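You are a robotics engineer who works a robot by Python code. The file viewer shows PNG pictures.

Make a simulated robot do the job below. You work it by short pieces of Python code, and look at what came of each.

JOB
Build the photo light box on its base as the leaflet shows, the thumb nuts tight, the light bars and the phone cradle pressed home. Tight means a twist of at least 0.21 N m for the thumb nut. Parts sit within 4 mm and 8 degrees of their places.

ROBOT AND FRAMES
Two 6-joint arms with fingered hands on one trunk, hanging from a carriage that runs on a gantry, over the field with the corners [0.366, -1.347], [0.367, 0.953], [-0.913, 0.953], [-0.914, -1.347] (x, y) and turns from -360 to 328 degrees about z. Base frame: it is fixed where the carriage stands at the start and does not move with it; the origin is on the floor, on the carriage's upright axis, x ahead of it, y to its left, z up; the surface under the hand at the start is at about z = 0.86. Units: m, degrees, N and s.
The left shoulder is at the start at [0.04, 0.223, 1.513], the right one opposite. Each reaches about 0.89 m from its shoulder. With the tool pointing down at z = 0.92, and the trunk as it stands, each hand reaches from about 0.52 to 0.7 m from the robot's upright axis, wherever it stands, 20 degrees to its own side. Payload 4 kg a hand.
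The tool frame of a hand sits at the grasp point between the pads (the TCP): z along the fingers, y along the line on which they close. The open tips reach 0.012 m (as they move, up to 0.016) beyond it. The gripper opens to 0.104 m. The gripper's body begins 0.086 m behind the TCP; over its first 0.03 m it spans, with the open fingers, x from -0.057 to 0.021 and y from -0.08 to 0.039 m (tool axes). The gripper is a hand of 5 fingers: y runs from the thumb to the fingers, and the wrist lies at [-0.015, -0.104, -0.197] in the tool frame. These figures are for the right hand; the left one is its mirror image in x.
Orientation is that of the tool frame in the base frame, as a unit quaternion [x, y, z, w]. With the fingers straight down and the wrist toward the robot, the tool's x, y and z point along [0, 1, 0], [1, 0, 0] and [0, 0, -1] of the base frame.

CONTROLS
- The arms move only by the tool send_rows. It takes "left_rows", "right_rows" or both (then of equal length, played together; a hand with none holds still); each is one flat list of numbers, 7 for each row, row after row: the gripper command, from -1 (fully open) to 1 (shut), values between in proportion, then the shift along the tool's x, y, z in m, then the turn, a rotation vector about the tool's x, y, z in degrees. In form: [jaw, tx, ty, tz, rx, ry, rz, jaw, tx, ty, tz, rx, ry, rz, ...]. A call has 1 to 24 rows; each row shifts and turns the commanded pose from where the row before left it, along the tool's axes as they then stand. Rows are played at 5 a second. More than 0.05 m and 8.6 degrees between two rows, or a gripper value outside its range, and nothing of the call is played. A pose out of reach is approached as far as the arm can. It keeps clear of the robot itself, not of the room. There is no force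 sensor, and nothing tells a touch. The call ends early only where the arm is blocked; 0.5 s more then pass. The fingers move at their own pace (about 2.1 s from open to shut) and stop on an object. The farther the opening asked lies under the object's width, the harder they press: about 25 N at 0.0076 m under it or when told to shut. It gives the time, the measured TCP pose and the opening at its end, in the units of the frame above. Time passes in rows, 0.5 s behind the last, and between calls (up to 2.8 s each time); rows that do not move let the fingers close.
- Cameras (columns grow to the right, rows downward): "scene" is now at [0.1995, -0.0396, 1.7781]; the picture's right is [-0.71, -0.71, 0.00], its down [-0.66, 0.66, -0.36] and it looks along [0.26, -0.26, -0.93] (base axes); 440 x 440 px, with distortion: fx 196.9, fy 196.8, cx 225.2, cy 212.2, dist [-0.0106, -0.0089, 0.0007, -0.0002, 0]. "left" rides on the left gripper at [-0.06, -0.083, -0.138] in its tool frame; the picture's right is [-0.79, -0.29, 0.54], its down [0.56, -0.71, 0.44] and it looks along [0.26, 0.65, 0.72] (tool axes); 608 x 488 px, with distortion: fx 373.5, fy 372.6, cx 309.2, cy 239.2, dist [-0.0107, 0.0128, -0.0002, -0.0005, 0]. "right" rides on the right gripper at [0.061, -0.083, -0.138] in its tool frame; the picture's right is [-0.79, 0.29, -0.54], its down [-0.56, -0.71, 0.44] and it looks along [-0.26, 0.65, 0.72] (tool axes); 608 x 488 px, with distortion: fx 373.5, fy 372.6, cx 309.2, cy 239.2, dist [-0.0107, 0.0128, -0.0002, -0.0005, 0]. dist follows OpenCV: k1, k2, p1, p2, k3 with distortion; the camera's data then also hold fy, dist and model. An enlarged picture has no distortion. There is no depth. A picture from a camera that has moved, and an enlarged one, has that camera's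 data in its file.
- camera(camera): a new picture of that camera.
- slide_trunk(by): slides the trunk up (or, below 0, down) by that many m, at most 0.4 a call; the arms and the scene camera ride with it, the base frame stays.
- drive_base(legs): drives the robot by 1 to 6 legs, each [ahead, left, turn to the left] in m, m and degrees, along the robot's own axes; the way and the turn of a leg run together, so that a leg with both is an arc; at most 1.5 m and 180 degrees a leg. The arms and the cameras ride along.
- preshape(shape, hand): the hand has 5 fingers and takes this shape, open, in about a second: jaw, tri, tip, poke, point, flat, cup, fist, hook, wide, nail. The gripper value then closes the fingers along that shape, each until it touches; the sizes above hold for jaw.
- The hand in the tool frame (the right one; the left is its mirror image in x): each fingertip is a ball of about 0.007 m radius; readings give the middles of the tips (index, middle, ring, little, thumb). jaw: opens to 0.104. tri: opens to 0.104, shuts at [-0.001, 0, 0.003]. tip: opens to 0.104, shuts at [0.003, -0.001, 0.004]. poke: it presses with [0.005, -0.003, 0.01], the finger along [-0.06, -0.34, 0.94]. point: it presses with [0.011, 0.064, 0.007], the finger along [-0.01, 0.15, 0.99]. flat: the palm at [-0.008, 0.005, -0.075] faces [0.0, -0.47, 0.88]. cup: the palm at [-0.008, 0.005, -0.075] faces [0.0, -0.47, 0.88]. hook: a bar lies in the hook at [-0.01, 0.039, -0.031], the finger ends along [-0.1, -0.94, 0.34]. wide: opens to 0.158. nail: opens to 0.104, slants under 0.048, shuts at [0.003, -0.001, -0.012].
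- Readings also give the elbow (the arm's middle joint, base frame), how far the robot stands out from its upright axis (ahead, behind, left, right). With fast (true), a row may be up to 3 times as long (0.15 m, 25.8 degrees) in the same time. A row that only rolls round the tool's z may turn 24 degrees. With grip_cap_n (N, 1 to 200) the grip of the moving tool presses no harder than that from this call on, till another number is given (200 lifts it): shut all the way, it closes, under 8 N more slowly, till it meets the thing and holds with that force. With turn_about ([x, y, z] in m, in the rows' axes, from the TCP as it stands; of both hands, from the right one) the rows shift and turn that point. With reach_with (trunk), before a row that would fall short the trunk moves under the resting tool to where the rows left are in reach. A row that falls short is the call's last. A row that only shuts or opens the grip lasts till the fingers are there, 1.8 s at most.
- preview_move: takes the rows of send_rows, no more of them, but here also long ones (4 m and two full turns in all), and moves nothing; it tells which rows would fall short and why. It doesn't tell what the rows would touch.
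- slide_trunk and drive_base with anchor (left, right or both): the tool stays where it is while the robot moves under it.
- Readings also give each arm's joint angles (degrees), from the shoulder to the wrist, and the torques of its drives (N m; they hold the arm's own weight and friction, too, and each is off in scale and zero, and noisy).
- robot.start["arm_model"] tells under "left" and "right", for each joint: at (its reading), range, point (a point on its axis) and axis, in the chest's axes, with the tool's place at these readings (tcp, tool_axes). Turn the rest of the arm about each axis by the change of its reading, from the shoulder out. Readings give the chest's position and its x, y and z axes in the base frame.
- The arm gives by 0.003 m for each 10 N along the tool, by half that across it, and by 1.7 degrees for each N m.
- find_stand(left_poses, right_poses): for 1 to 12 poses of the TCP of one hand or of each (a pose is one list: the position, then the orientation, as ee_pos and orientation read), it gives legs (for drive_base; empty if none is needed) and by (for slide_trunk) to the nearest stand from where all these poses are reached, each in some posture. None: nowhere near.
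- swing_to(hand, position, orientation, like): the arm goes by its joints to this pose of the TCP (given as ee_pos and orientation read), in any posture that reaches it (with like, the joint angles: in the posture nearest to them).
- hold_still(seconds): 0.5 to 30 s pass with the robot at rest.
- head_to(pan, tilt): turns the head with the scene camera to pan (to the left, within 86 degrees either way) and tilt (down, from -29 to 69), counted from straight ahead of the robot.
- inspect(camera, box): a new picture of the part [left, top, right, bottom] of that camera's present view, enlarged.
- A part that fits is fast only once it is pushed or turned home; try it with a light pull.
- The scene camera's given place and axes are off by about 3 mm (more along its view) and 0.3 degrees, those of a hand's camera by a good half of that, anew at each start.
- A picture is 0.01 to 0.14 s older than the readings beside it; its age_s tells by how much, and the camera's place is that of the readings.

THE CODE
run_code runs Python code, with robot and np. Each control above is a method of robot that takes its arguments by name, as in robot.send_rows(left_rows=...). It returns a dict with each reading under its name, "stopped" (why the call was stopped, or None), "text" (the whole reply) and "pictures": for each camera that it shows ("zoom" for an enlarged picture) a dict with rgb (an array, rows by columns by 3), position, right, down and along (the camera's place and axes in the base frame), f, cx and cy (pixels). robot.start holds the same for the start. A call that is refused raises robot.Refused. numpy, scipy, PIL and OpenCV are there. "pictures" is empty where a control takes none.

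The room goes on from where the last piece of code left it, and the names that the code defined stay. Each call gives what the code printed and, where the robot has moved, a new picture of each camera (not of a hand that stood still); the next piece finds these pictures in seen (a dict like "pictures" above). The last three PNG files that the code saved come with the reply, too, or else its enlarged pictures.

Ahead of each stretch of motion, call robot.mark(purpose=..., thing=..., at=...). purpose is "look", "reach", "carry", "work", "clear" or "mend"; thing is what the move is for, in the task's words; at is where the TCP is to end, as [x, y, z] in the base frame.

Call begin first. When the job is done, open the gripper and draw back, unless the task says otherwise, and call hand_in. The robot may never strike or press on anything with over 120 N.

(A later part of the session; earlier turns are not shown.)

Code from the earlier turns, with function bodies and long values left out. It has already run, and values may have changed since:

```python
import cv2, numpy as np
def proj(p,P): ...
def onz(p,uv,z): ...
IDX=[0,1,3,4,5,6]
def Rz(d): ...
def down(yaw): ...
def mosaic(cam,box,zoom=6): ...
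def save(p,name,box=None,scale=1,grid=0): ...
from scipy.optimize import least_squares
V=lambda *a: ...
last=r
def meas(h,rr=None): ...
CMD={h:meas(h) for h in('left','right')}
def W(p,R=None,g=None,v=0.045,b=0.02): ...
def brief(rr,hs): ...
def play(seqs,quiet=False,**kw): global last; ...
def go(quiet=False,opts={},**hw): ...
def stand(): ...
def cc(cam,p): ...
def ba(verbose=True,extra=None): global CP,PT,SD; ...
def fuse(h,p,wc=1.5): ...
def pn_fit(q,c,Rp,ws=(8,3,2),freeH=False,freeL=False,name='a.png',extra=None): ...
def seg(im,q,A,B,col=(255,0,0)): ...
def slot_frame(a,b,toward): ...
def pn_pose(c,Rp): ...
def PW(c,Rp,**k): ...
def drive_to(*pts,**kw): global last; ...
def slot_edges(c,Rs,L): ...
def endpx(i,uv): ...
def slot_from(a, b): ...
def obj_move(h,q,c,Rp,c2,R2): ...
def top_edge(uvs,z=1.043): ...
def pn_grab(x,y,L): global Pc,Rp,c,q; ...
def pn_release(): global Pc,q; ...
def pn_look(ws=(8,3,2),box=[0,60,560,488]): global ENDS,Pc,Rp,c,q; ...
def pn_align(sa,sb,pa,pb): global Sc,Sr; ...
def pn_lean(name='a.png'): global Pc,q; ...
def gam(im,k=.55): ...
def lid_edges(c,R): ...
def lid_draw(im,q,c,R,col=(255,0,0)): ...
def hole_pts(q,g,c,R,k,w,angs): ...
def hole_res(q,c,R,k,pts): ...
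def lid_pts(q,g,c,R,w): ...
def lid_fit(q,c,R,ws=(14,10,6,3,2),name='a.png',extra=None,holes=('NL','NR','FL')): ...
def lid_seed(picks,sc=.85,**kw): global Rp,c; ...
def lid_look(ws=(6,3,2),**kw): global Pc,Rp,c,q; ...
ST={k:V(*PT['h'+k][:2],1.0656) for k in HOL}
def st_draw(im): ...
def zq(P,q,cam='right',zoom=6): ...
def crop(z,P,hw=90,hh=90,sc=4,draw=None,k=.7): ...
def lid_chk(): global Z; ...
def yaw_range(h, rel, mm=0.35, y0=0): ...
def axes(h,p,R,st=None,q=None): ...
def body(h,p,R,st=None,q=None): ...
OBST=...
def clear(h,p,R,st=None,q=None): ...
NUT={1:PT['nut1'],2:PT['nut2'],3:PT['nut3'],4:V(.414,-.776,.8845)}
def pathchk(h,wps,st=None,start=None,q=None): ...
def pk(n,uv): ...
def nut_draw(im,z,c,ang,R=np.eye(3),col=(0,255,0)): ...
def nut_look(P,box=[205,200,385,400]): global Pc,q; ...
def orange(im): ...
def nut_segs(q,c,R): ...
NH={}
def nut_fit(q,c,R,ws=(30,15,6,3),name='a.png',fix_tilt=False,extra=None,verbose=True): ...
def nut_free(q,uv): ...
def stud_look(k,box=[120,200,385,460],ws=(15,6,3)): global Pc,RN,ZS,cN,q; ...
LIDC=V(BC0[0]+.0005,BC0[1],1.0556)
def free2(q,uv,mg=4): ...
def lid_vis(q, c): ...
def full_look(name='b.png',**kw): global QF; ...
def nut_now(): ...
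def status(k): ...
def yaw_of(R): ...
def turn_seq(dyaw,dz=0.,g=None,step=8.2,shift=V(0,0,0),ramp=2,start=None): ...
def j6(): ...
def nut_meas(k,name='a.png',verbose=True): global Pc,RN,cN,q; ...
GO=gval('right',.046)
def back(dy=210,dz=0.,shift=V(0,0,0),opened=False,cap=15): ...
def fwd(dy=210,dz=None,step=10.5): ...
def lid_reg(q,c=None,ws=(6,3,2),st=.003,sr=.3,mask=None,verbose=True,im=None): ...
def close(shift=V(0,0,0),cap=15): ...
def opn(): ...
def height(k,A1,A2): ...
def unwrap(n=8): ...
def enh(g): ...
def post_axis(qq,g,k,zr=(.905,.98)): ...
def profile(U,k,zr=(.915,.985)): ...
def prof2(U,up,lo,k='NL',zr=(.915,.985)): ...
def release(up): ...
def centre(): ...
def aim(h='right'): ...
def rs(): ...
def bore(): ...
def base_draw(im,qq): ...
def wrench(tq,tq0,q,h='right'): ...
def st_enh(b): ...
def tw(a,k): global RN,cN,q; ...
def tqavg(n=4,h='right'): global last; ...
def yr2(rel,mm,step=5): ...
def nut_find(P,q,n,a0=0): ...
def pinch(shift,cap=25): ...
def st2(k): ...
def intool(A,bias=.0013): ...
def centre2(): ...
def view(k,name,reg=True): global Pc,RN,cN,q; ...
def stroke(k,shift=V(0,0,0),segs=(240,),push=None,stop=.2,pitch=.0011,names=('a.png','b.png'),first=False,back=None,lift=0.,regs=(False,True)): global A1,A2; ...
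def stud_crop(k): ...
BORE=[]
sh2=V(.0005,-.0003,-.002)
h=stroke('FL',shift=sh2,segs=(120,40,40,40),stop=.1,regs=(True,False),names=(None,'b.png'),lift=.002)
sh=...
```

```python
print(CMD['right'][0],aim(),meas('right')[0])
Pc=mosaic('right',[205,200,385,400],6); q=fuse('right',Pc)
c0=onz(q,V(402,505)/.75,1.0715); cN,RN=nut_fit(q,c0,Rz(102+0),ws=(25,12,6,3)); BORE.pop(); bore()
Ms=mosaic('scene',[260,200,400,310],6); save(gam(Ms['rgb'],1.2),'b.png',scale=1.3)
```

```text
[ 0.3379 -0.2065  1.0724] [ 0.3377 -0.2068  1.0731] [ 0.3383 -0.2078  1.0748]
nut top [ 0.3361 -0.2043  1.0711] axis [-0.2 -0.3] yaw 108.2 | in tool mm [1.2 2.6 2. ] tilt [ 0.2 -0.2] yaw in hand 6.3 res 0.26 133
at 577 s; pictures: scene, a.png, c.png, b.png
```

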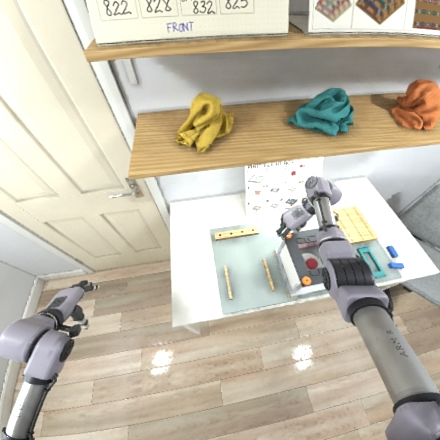

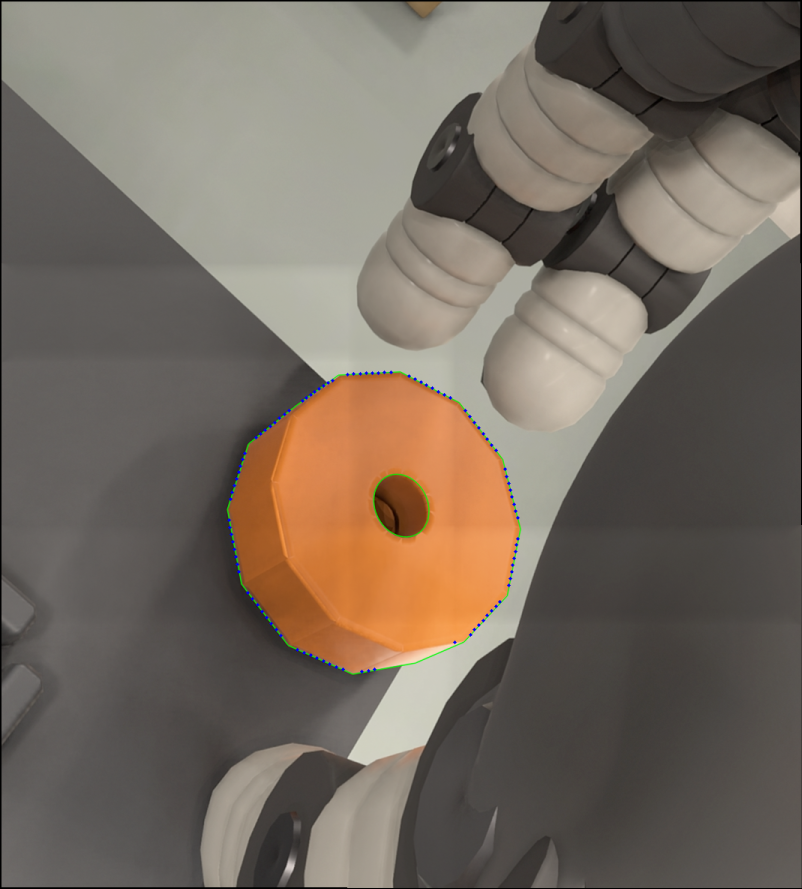

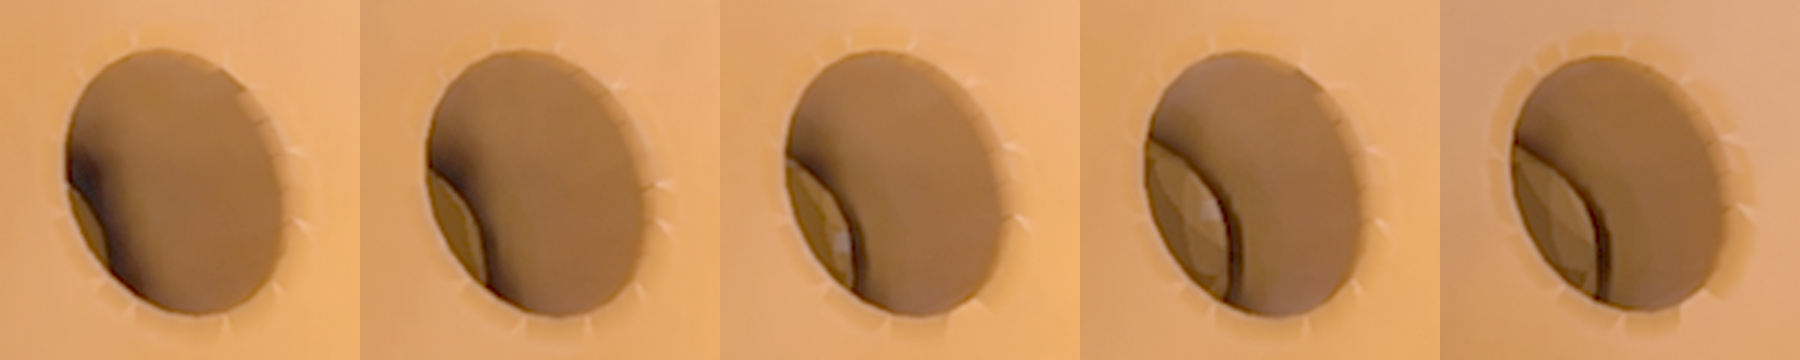

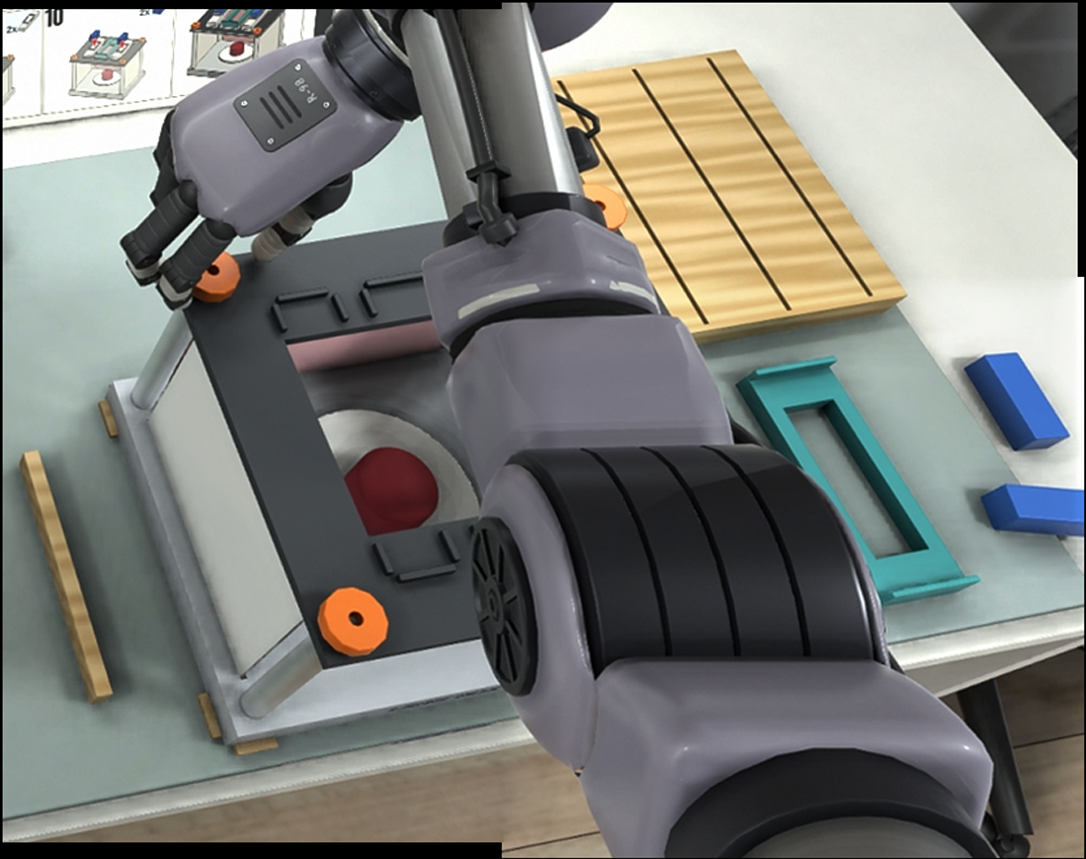

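```python
print({k:np.round(v,4) for k,v in PT.items()})
Ms=cc('scene',mosaic('scene',[200,205,410,320],6))
im=gam(Ms['rgb'],1.2)
for k,v in PT.items():
    u=proj(Ms,v); cv2.circle(im,(int(u[0]),int(u[1])),3,(255,0,0),-1)
lid_draw(im,Ms,LIDC,np.eye(3))
save(im,'b.png',scale=1.3)
```

```text
{'b1FR': array([ 0.2876, -0.516 ,  0.888 ]), 'b1NR': array([ 0.1392, -0.5155,  0.8881]), 'b2FR': array([ 0.2875, -0.5736,  0.888 ]), 'b2NR': array([ 0.139 , -0.5734,  0.8881]), 'cFL': array([ 0.3537, -0.1915,  0.8981]), 'cFR': array([ 0.3532, -0.4516,  0.8981]), 'cNL': array([ 0.1341, -0.1915,  0.8982]), 'cNR': array([ 0.1338, -0.4515,  0.8981]), 'hFL': array([ 0.3388, -0.2065,  0.8981]), 'hFR': array([ 0.3386, -0.4365,  0.8982]), 'hNL': array([ 0.1489, -0.2065,  0.8981]), 'hNR': array([ 0.1486, -0.4365,  0.8982]), 'kFL': array([0.3537, 0.0977, 0.9006]), 'kFR': array([ 0.3532, -0.1617,  0.9006]), 'kNL': array([0.1342, 0.0982, 0.9006]), 'kNR': array([ 0.1339, -0.1612,  0.9006]), 'lFL': array([0.339 , 0.0833, 0.9006]), 'lFR': array([ 0.3387, -0.1467,  0.9005]), 'lNL': array([0.1488, 0.0835, 0.9007]), 'lNR': array([ 0.1487, -0.1466,  0.9006]), 'leafL': array([ 0.5765, -0.1033,  0.8635]), 'leafR': array([ 0.5691, -0.5228,  0.866 ]), 'mFL': array([0.5375, 0.107 , 0.8728]), 'mNL': array([0.1192, 0.1074, 0.8728]), 'mNR': array([ 0.1191, -0.749 ,  0.8728]), 'nut1': array([ 0.4074, -0.4323,  0.8875]), 'nut2': array([ 0.4684, -0.5093,  0.8875]), 'nut3': array([ 0.3395, -0.5162,  0.8875]), 'p1': array([0.479 , 0.0601, 1.0614]), 'p2': array([0.4789, 0.0021, 1.0614]), 'p3': array([ 0.4787, -0.0556,  1.0614]), 'p4': array([ 0.4786, -0.1138,  1.0614]), 'pin': array([ 0.2437, -0.3212,  0.9249]), 'pkF': array([ 0.5227, -0.7112,  1.0337]), 'pkN': array([ 0.3239, -0.7111,  1.0337]), 'raNL': array([ 0.3186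, -0.5668,  0.9009]), 'rkFL': array([0.497 , 0.0884, 0.8939]), 'rkFR': array([ 0.4967, -0.1417,  0.8939]), 'rkNL': array([0.461 , 0.0882, 0.8939]), 'rkNR': array([ 0.461 , -0.1417,  0.8939]), 'rkNRb': array([ 0.4611, -0.1415,  0.8728]), 's1a': array([ 0.3227, -0.5895,  0.901 ]), 's1b': array([ 0.3227, -0.5927,  0.9009]), 'tt': array([ 0.4534, -0.2314,  0.8869]), 'twFL': array([ 0.2631, -0.6181,  0.8868]), 'twFR': array([ 0.2631, -0.6537,  0.8867]), 'twNL': array([ 0.1636, -0.6184,  0.8867]), 'twNR': array([ 0.1634, -0.6537,  0.8866]), 'w1F': array([ 0.5024, -0.5911,  1.0337]), 'w1N': array([ 0.3438, -0.5914,  1.0337]), 'w2F': array([ 0.5025, -0.6514,  1.0337]), 'w2N': array([ 0.344 , -0.6516,  1.0337])}
at 577 s; pictures: b.png
```

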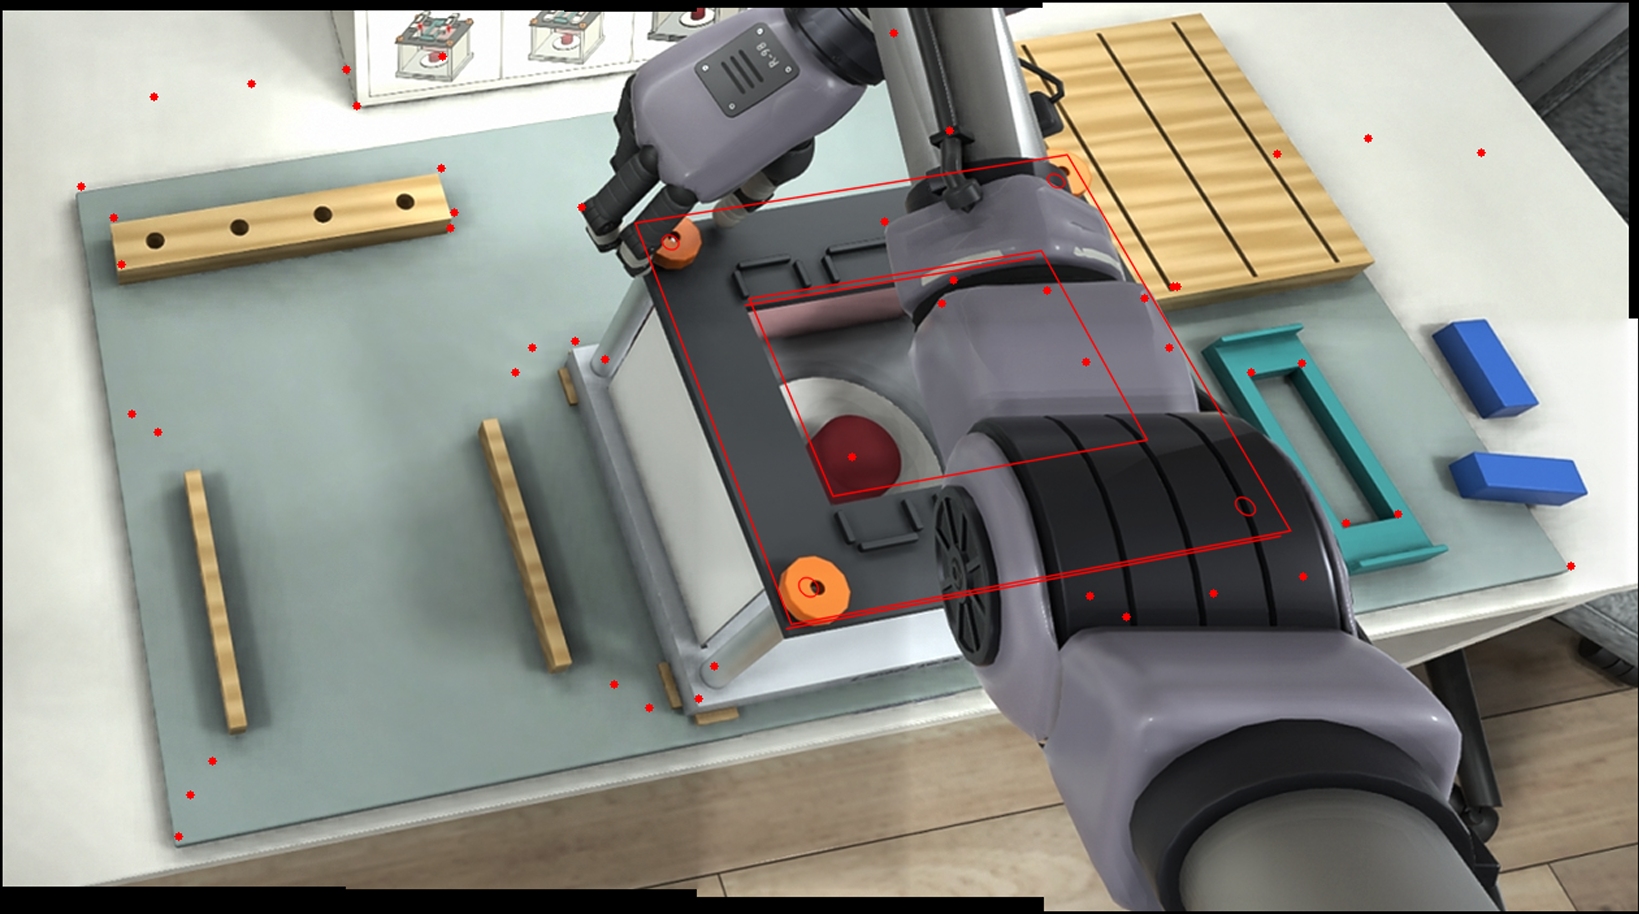

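```python
keys=['mFL','mNL','mNR','rkFL','rkFR','rkNL','twFL','twFR','twNL','twNR','cFL','leafL']
tiles=[];org={}
for k in keys:
    u=proj(Ms,PT[k]); x0,y0=int(u[0]-20),int(u[1]-16); org[k]=V(x0,y0)
    t=cv2.resize(gam(Ms['rgb'],1.2)[y0:y0+40,x0:x0+40],(320,320),interpolation=cv2.INTER_CUBIC)
    c=((u-org[k]+.5)*8).astype(int); cv2.circle(t,tuple(c),3,(255,0,0),-1); cv2.putText(t,k,(5,20),0,.6,(255,0,0),1); tiles.append(t)
save(np.vstack([np.hstack(tiles[i:i+4]) for i in (0,4,8)]),'a.png')
```

```text
at 577 s; pictures: a.png
```

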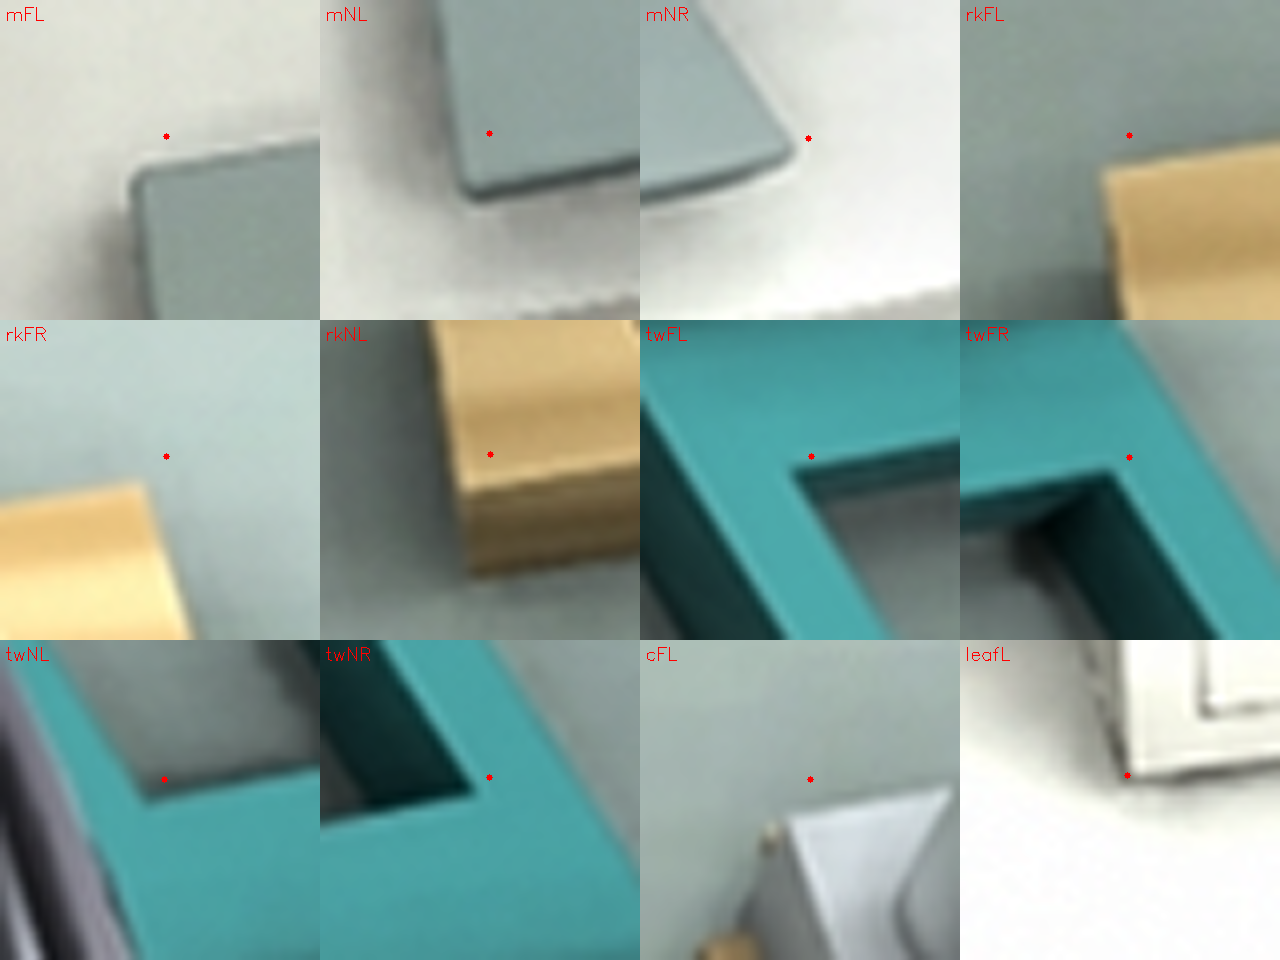

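```python
obsd={'mFL':(138,176),'mNL':(468-320,190),'mNR':(794-640,150),'rkFL':(1105-960,172),'rkFR':(143,484-320),'rkNL':(465-320,490-320),'twFL':(792-640,470-320),'twFR':(1112-960,472-320),'twNL':(146,803-640),'twNR':(476-320,793-640),'cFL':(790-640,818-640)}
Xo=np.array([PT[k] for k in obsd]); Xn=np.array([onz(Ms,org[k]+V(*obsd[k])/8-.5,PT[k][2]) for k in obsd])
print(((Xn-Xo)*1000).round(1))
C0=V(.2437,-.3215,0)
f=lambda x:(((Xo-C0)@Rz(x[2]).T+C0+V(x[0],x[1],0))-Xn)[:,:2].ravel()*1000
s=least_squares(f,np.zeros(3),x_scale=[.001,.001,.1]); print(s.x,np.abs(s.fun).max()); MAT=s.x
TM=lambda P:(np.array(P)-C0)@Rz(MAT[2]).T+C0+V(MAT[0],MAT[1],0)
print('FL stud moved',(TM(ST['FL'])-ST['FL'])*1000)
```

```text
[[-4.6  3.9  0. ]
 [-4.1  2.6  0. ]
 [-0.7  2.2  0. ]
 [-4.1  3.3  0. ]
 [-3.1  3.6  0. ]
 [-3.8  3.3  0. ]
 [-1.   2.9  0. ]
 [-1.1  2.7  0. ]
 [-1.8  3.2  0. ]
 [-1.2  2.3  0. ]
 [-3.8  3.5  0. ]]
[-0.0026  0.0028  0.2185] 0.738426106944523
FL stud moved [-3.      3.1396  0.    ]
at 577 s; pictures: none, as the robot has not moved
```

```python
dL=V(-.0033,.0028,0)
LIDC=LIDC+dL
for k in ST: ST[k]=ST[k]+dL
for k in PT:
    if not k.startswith('leaf'): PT[k]=TM(PT[k])
NUT[3]=TM(NUT[3])
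for k in OBST:
    if k not in('shelf','leaf'): OBST[k]=(OBST[k][0]+dL,OBST[k][1]+dL)
rs(); c=intool((0,0,NH['c']),.001); d=q['tR']@(c-V(-.0018,-.0015,-.0002)); print(c*1000,d*1000)
robot.mark(purpose='mend',thing='thumb nut',at=[float(x) for x in CMD['right'][0]+d])
s=turn_seq(-23.7,step=10,g=GO,shift=d*V(1,1,0),dz=d[2],ramp=1)
play({'right':s})
NH['c']=V(-.0015,-.002,-.0012); NH['R']=down(0).T
A1=view('FL','a.png',reg=False); print(intool(A1)*1000)
```

```text
[0.7547 3.2475 3.0238] [-3.4727  4.1226 -3.2253]
["right joints allow a turn about the tool's z of: [220.0, -30.0]"]
right t 578.6 p [ 0.336  -0.2018  1.0705] err mm [1.3 0.4 0.6] deg [ 0.1 -0.  -0. ] open 0.0451 q [36.3, 19.3, 0.0, 64.7, 53.3, -97.7, -80.0] tq [12.19, 4.17, -0.37, 7.07, -0.01, 0.15, 0.03]
  raw top: size 15.46 axis 15.12 off [ 1. -1.] TCPz 1.0703 in tool [-1.4 -2.6 -0.8] tilt [-0.1 -0.3] phase 0.2
[-2.0351 -1.8816  0.4897]
at 579 s; pictures: scene, right, a.png
```

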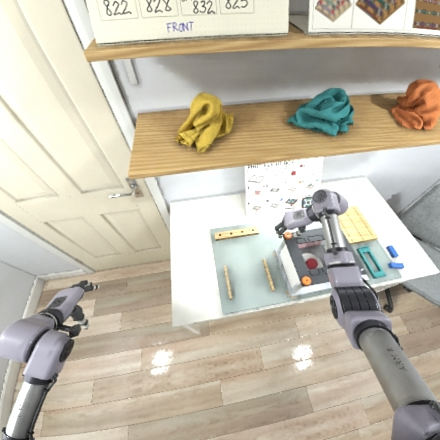

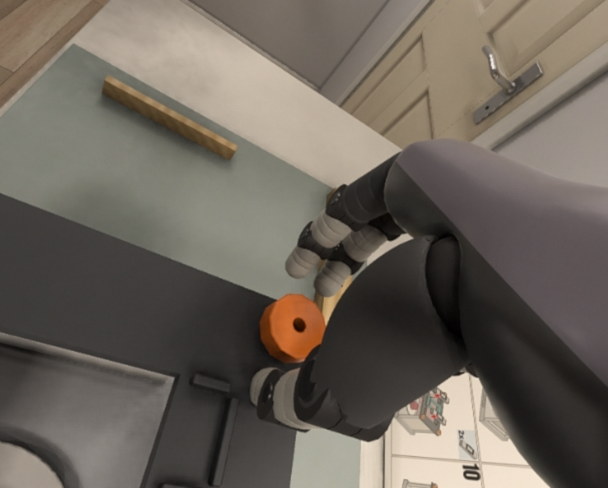

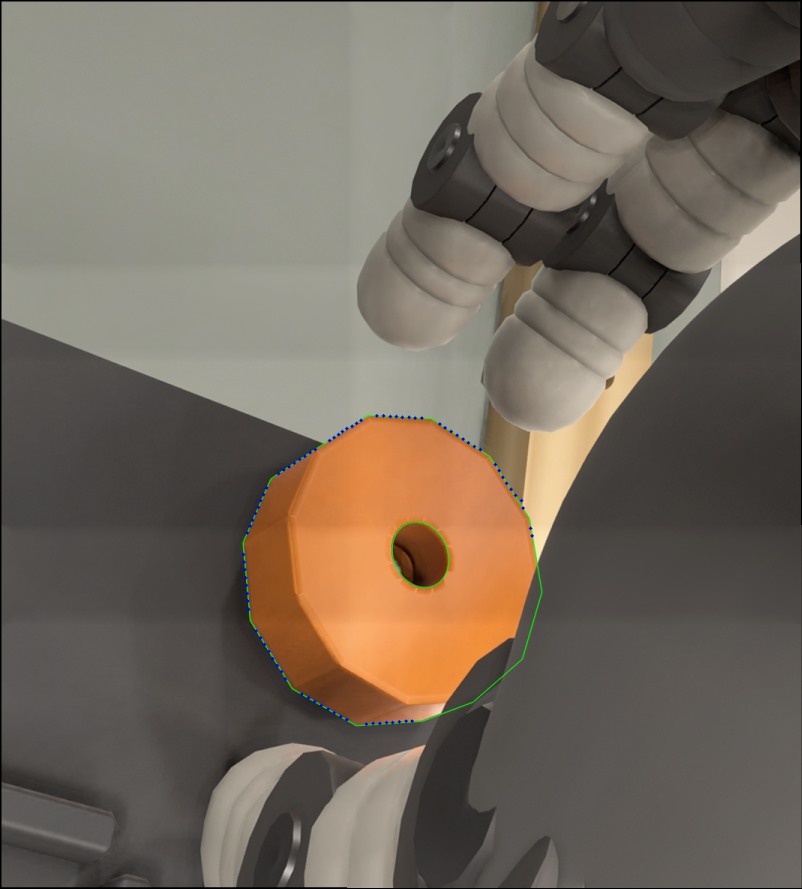

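```python
tqf=tqavg(2); qj=np.array(last['right_joint angles'])[IDX]
robot.mark(purpose='work',thing='thumb nut',at=[float(x) for x in CMD['right'][0]])
rs(); close(V(0,0,0),cap=25); print(last['right_joint torques'])
play({'right':turn_seq(-12,dz=-.002,step=6,g=1.,ramp=1)},quiet=True); brief(last,['right'])
tw(0,'FL'); print(wrench(np.array(last['right_joint torques']),tqf,qj))
```

```text
[[12.19  4.17 -0.37  7.07 -0.01  0.15  0.03]
 [12.89  4.06 -0.34  6.41  0.02  0.17  0.  ]]
[12.97, 3.47, -0.75, 7.01, 0.18, 0.29, 0.05]
right t 582.1 p [ 0.3347 -0.2008  1.0702] err mm [-0.4  1.   2.1] deg [0.  0.1 0.4] open 0.0196 q [31.2, 20.3, 0.0, 72.3, 53.1, -91.8, -67.7] tq [10.99, 4.43, -0.59, 6.16, -0.25, 1.47, -0.03]
nut top [ 0.337  -0.2046  1.0723] axis [0.6 1.5] yaw 77.5 | in tool mm [-2.9 -2.5 -3.1] tilt [0.1 1.6] yaw in hand 10.9 res 0.28 81
tips [ 0.0073  0.0154  0.0025 -0.0097  0.0179  0.0042 -0.0043 -0.0202  0.0013]
(array([ 5.16, -0.55, -6.09, -0.24]), array([0.42, 0.41, 0.73, 0.05]))
at 582 s; pictures: scene, right, a.png, c.png
```

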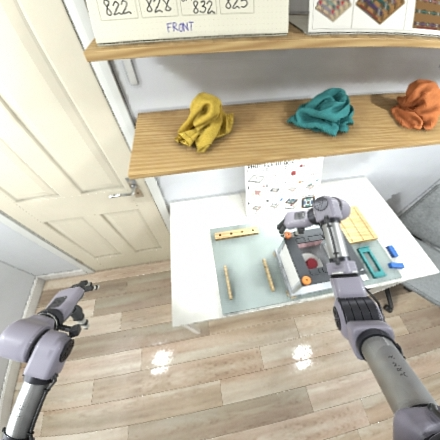

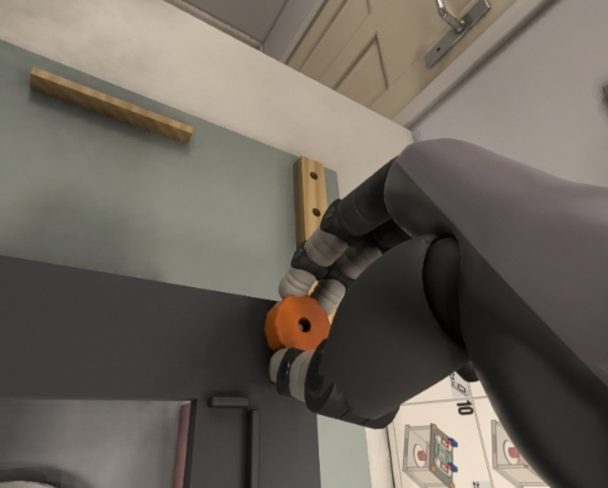

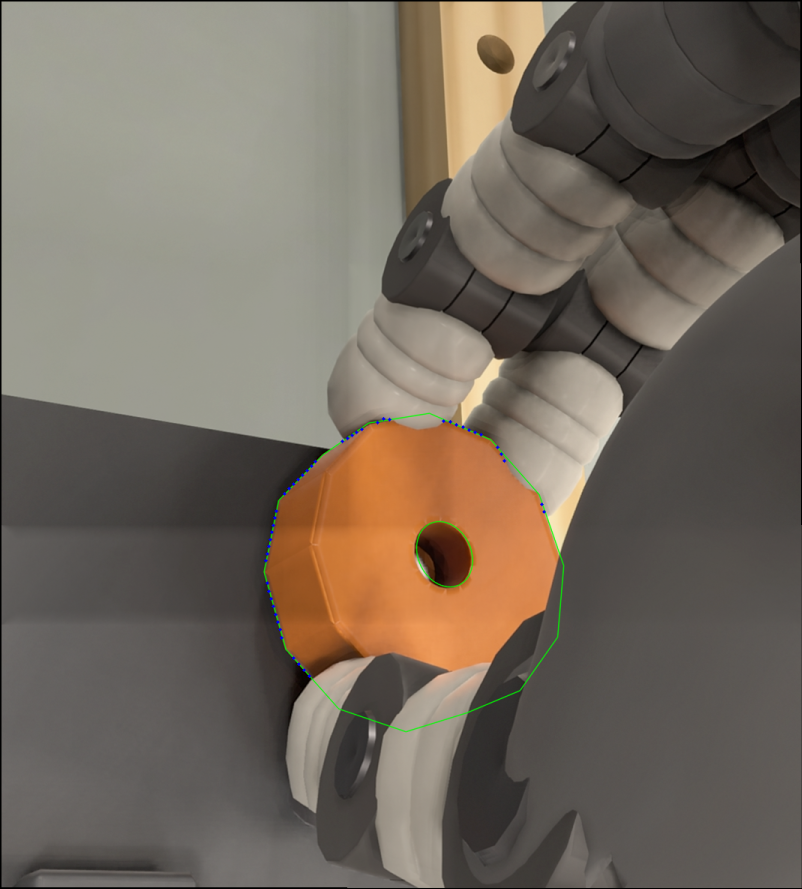

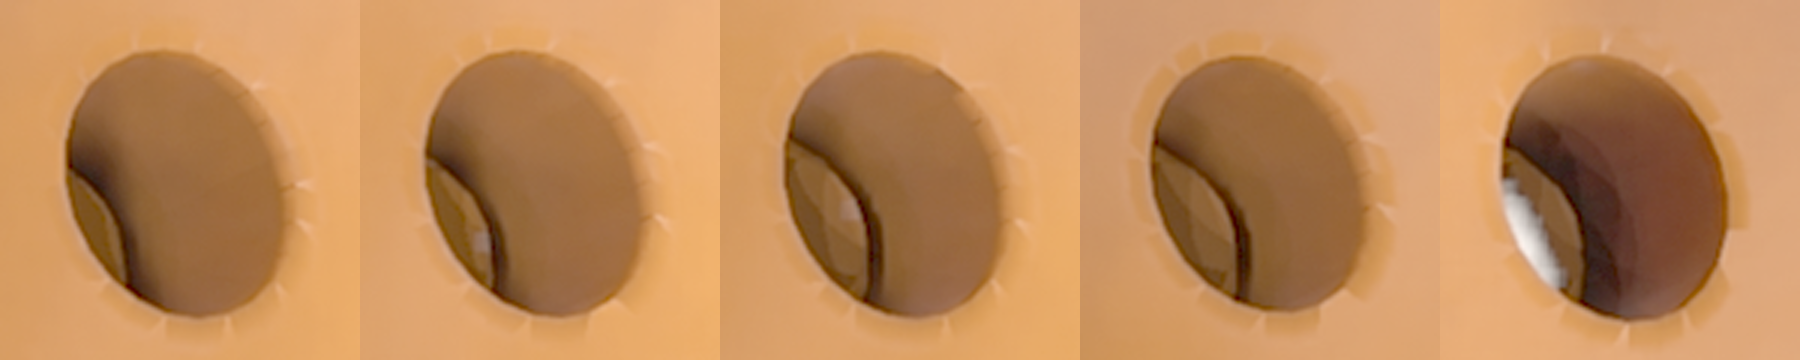

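```python
play({'right':turn_seq(-7,step=4,g=1.,ramp=1,shift=V(-.0012,.0002,0))},quiet=True); brief(last,['right'])
tw(0,'FL'); tqe=tqavg(3); qj=np.array(last['right_joint angles'])[IDX]; print(wrench(tqe,tqf,qj))
```

```text
right t 583.2 p [ 0.3342 -0.2006  1.0694] err mm [0.1 0.9 1.3] deg [ 0.  -0.   0.4] open 0.0196 q [28.0, 20.5, 0.0, 77.2, 51.6, -88.1, -60.2] tq [10.66, 4.94, -0.21, 6.06, -0.52, 1.36, 0.17]
nut top [ 0.3367 -0.2057  1.0721] axis [1.6 1.1] yaw 78.0 | in tool mm [-5.1 -2.8 -3.4] tilt [-0.8  1.8] yaw in hand 18.4 res 0.4 73
tips [ 0.0066  0.0135  0.0034 -0.0097  0.0179  0.0042  0.0014 -0.0194  0.0026]
[[10.66  4.94 -0.21  6.06 -0.52  1.36  0.17]
 [11.01  4.55 -0.55  5.81 -0.64  1.32  0.08]
 [10.85  4.89 -0.36  6.63 -0.62  1.37  0.11]]
(array([ 5.14, -1.33, -5.69, -0.41]), array([0.49, 0.41, 0.78, 0.05]))
at 584 s; pictures: scene, right, a.png, c.png
```

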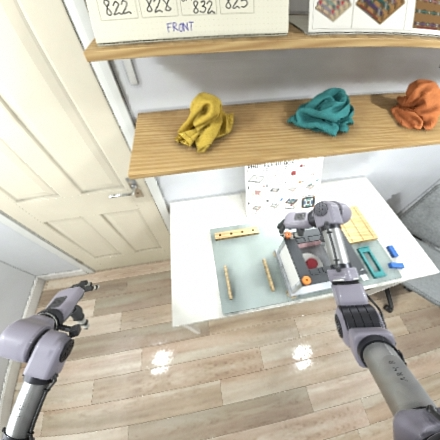

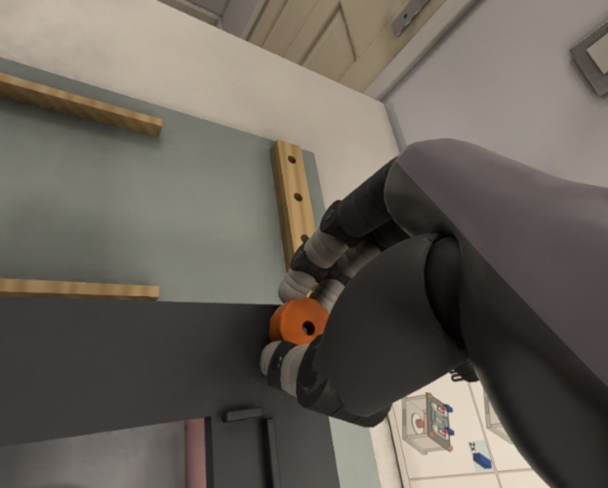

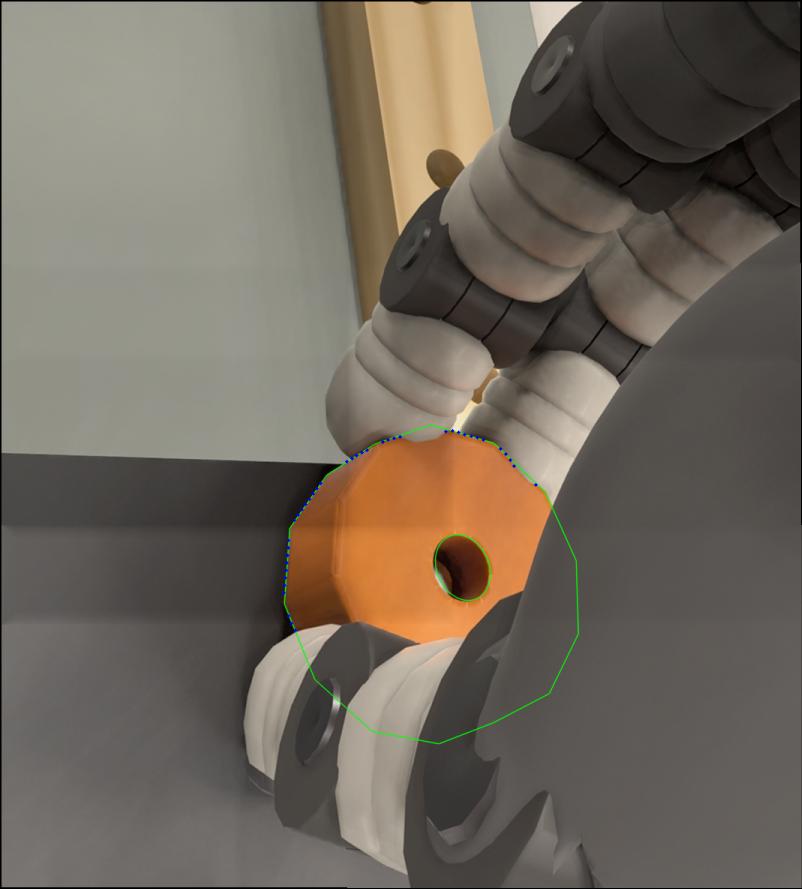

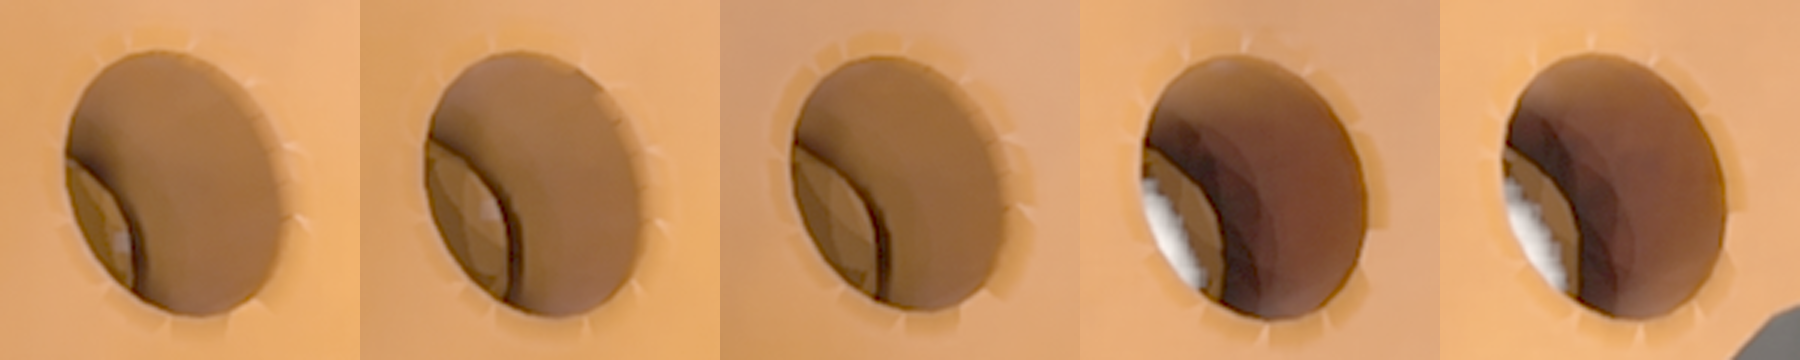

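```python
rs(); p,R=CMD['right']
robot.mark(purpose='clear',thing='thumb nut',at=[float(x) for x in p+V(0,0,.004)])
release(.004); tqf=tqavg(2); print(wrench(tqe,tqf,qj))
A1=view('FL','a.png',reg=False)
res=[]
for yaw in (20.5,50.5,80.5):
  for rx in (.46,.5,.54,.57):
    for ry in (-.26,-.3,-.34,-.38):
        P=NUT[3]-V(0,0,.0015)-down(yaw)@V(-.0015,-.001,0); st=np.array([P[0]-rx,P[1]-ry,-.2,1.513])
        out=[clear('right',P+V(0,0,dz),down(yaw),st) for dz in (0,.03,.06,.1,.15,.214)]
        res.append((yaw,rx,ry,min(o[1] for o in out),min((o[0] for o in out),key=lambda c:c[0])))
for r in res:
    if r[3]>.2 and r[4][0]>.005: print(r)
```

```text
[[11.51  4.39 -0.5   6.81 -0.08  0.55  0.01]
 [11.53  4.38 -0.43  6.92 -0.07  0.55  0.  ]]
(array([ 3.42, -1.16, -3.75, -0.34]), array([0.49, 0.41, 0.78, 0.05]))
  raw top: size 15.74 axis 16.14 off [ 0.9 -0.5] TCPz 1.0720 in tool [-3.2 -1.7  0.7] tilt [-0.3 -0.9] phase 19.3
(50.5, 0.46, -0.26, 1.61, (0.021, 'thumb', 'rack'))
(50.5, 0.46, -0.3, 1.69, (0.021, 'thumb', 'rack'))
(50.5, 0.46, -0.34, 1.6, (0.021, 'thumb', 'rack'))
(50.5, 0.46, -0.38, 1.4, (0.021, 'thumb', 'rack'))
(50.5, 0.5, -0.26, 1.57, (0.021, 'thumb', 'rack'))
(50.5, 0.5, -0.3, 1.5, (0.021, 'thumb', 'rack'))
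(50.5, 0.5, -0.34, 1.3, (0.021, 'thumb', 'rack'))
(50.5, 0.5, -0.38, 1.04, (0.021, 'thumb', 'rack'))
(50.5, 0.54, -0.26, 1.25, (0.021, 'thumb', 'rack'))
(50.5, 0.54, -0.3, 1.05, (0.021, 'thumb', 'rack'))
(50.5, 0.54, -0.34, 0.76, (0.021, 'thumb', 'rack'))
(50.5, 0.57, -0.26, 0.74, (0.021, 'thumb', 'rack'))
(50.5, 0.57, -0.3, 0.37, (0.021, 'thumb', 'rack'))
(80.5, 0.46, -0.26, 0.69, (0.019, 'thumb', 'rack'))
(80.5, 0.46, -0.3, 0.88, (0.019, 'thumb', 'rack'))
(80.5, 0.46, -0.34, 1.03, (0.019, 'thumb', 'rack'))
(80.5, 0.46, -0.38, 0.68, (0.019, 'thumb', 'rack'))
(80.5, 0.5, -0.26, 0.65, (0.019, 'thumb', 'rack'))
(80.5, 0.5, -0.3, 0.69, (0.019, 'thumb', 'rack'))
at 587 s; pictures: scene, right, a.png
```

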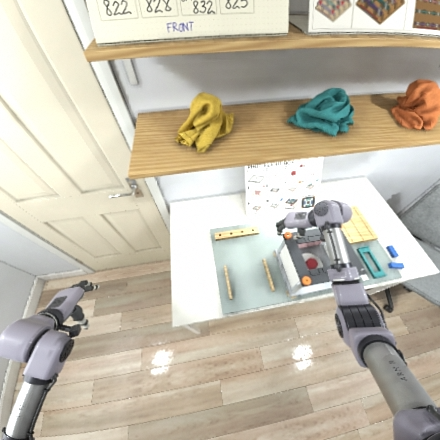

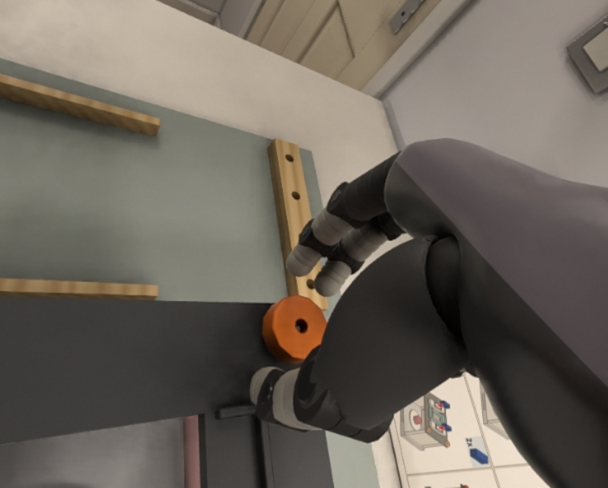

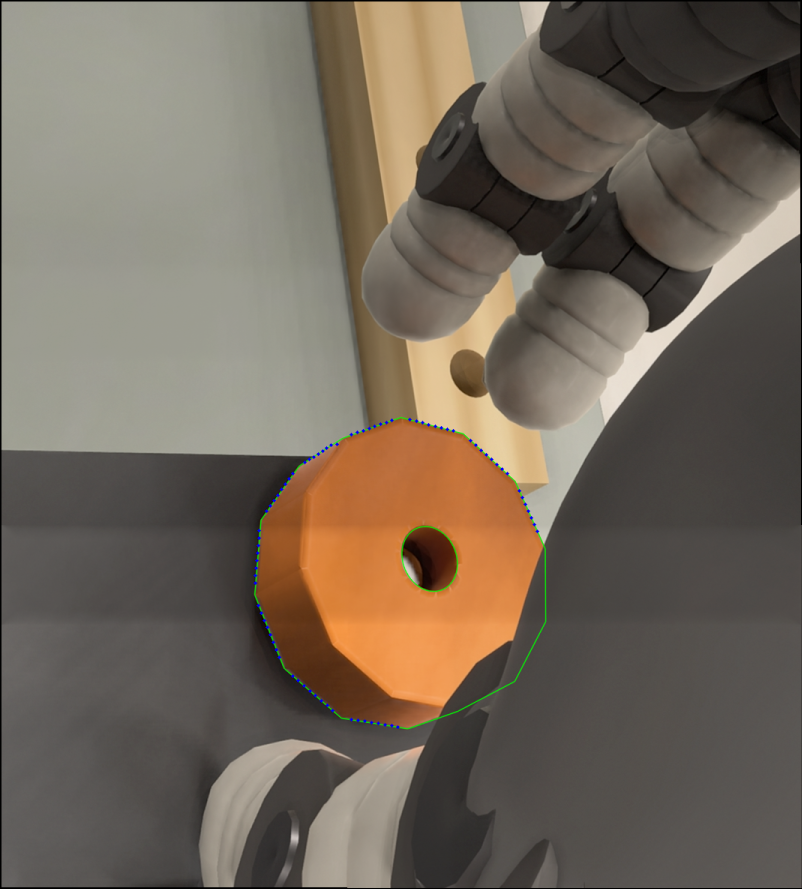

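```python
rs(); p,R=CMD['right']; S=stand()
Y2=50.5; Pk=NUT[3]-V(0,0,.0015)-down(Y2)@V(-.0015,-.001,0); print(Pk)
wps=[W(p+V(0,0,.02),R,GO,v=.02,b=.01),W((S[0]+.545,S[1]-.335,1.10),down(Y2),GO)]
r=pathchk('right',wps); print(r); assert r[1][0][0]>.02
S1=np.array([Pk[0]-.545,Pk[1]-.014+.335,-.2,1.513])
Phov=Pk+V(0,-.011,.042)
r=pathchk('right',[W(Phov,down(Y2))],st=S1,start=(V(S1[0]+.545,S1[1]-.335,1.10),down(Y2))); print(r); assert r[1][0][0]>.02 and r[2]>.3
robot.mark(purpose='reach',thing='thumb nut',at=[float(x) for x in Pk])
go(right=wps)
drive_to(S1[:2])
rs()
full_look()
```

```text
[ 0.3377 -0.5109  0.886 ]
(5, ((0.048, 'thumb', 'nFL'), array([ 0.335, -0.202,  1.08 ])), 1.65)
(7, ((0.048, 'palm', 'box'), array([ 0.338, -0.522,  0.928])), 1.3)
["right joints allow a turn about the tool's z of: [170.0, -50.0]"]
right t 588.1 p [ 0.3141 -0.1999  1.0992] err mm [ 1.2  1.6 -0.8] deg [-0.1  0.3 -0.3] open 0.0462 q [21.3, 23.3, 0.0, 91.8, 50.7, -87.5, -44.4] tq [10.56, 4.98, -0.41, 6.68, -0.17, 0.65, 0.0]
stand [-0.2056 -0.1919  0.063   1.5136]
left [0.2076 0.2098 1.0997]
right [ 0.3389 -0.5254  1.1004]
reg: TCP shift mm [-2.8 -1.   0.2] rot [-0.21  0.05 -0.32] res 0.22 0.44 [45, 32, 32, 46, 43, 34]
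at 590 s; pictures: scene, right, left, b.png
```

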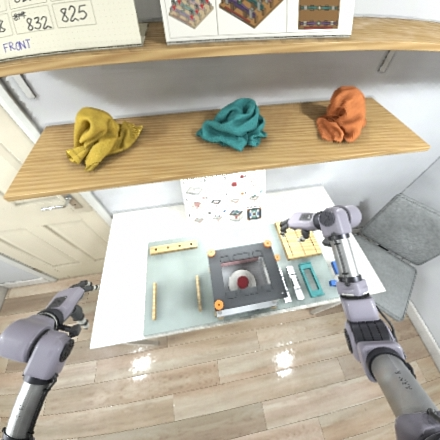

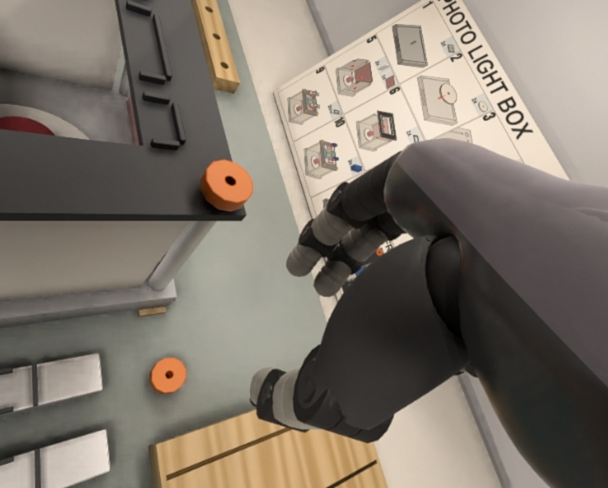

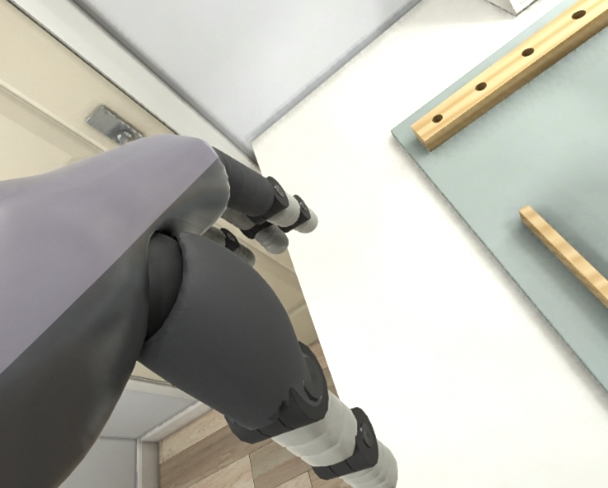

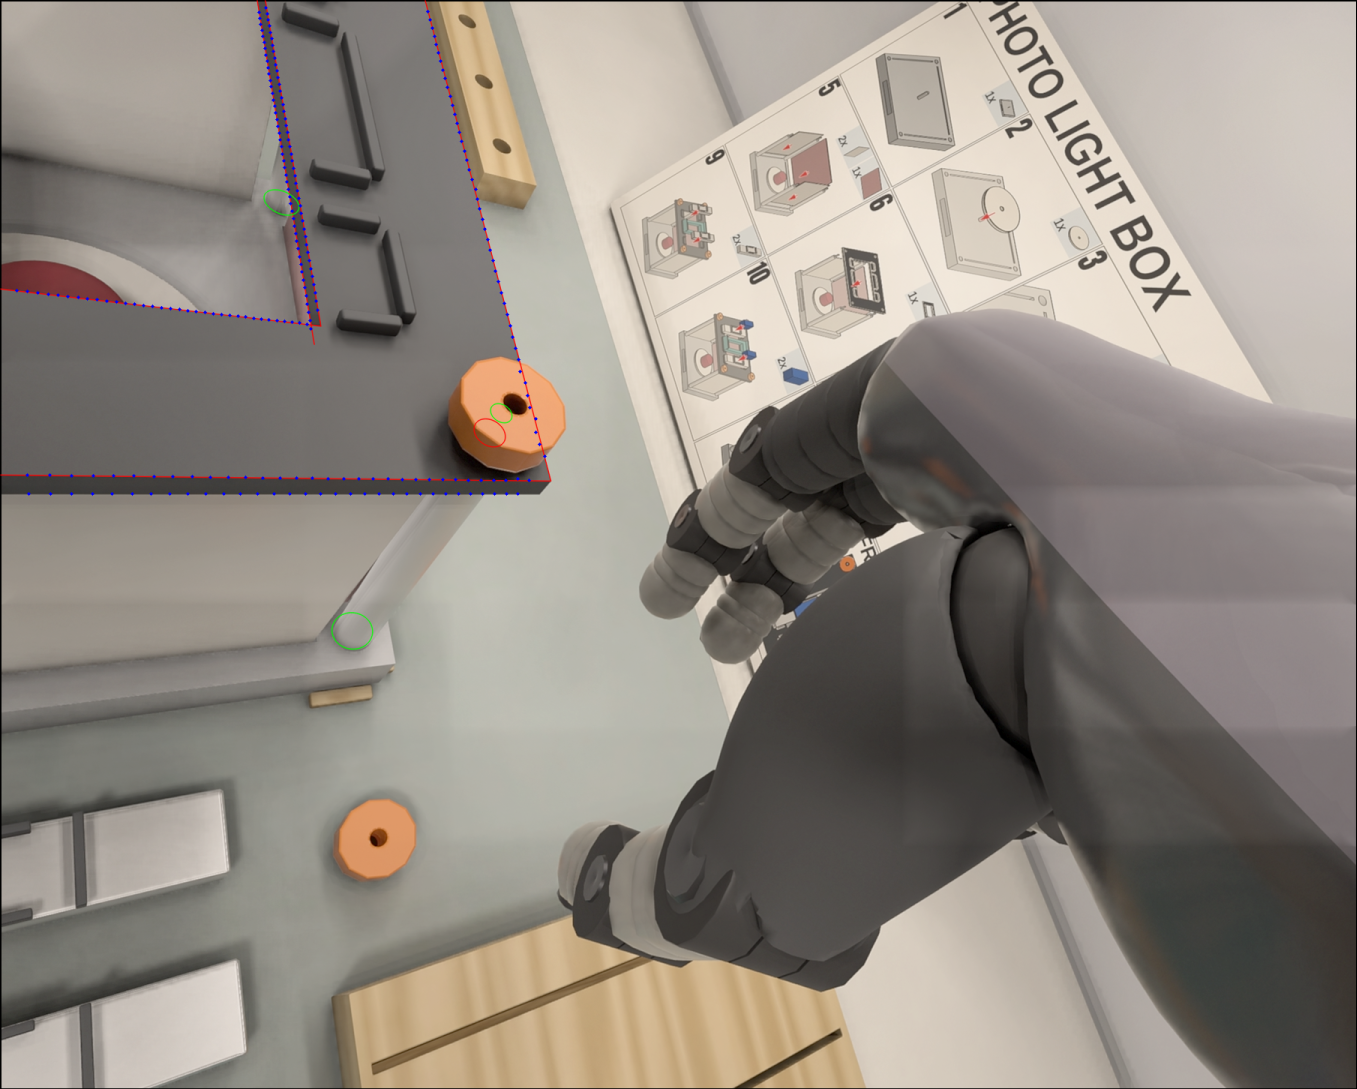

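```python
wps=[W(Phov+V(.001,0,0),down(Y2),GO)]
print(pathchk('right',wps))
go(right=wps)
Pc=mosaic('right',[150,220,330,420],6); q=fuse('right',Pc)
cN,RN=nut_fit(q,NUT[3],Rz(Y2))
```

```text
(7, ((0.048, 'palm', 'box'), array([ 0.339, -0.522,  0.928])), 1.32)
["right joints allow a turn about the tool's z of: [160.0, -20.0]"]
right t 592.7 p [ 0.3373 -0.522   0.9278] err mm [-1.4 -0.1 -0.2] deg [-0.1  0.1 -0. ] open 0.0462 q [23.7, 16.1, 0.0, 59.0, 48.7, -66.6, -67.7] tq [10.68, 3.91, -0.23, 7.1, -0.21, 0.43, 0.05]
nut top [ 0.3394 -0.5133  0.8879] axis [ 0.5 -0.2] yaw 50.5 | in tool mm [ 4.3  7.4 39.9] tilt [-0.5  0.1] yaw in hand 0.0 res 0.37 131
at 593 s; pictures: scene, right, a.png
```

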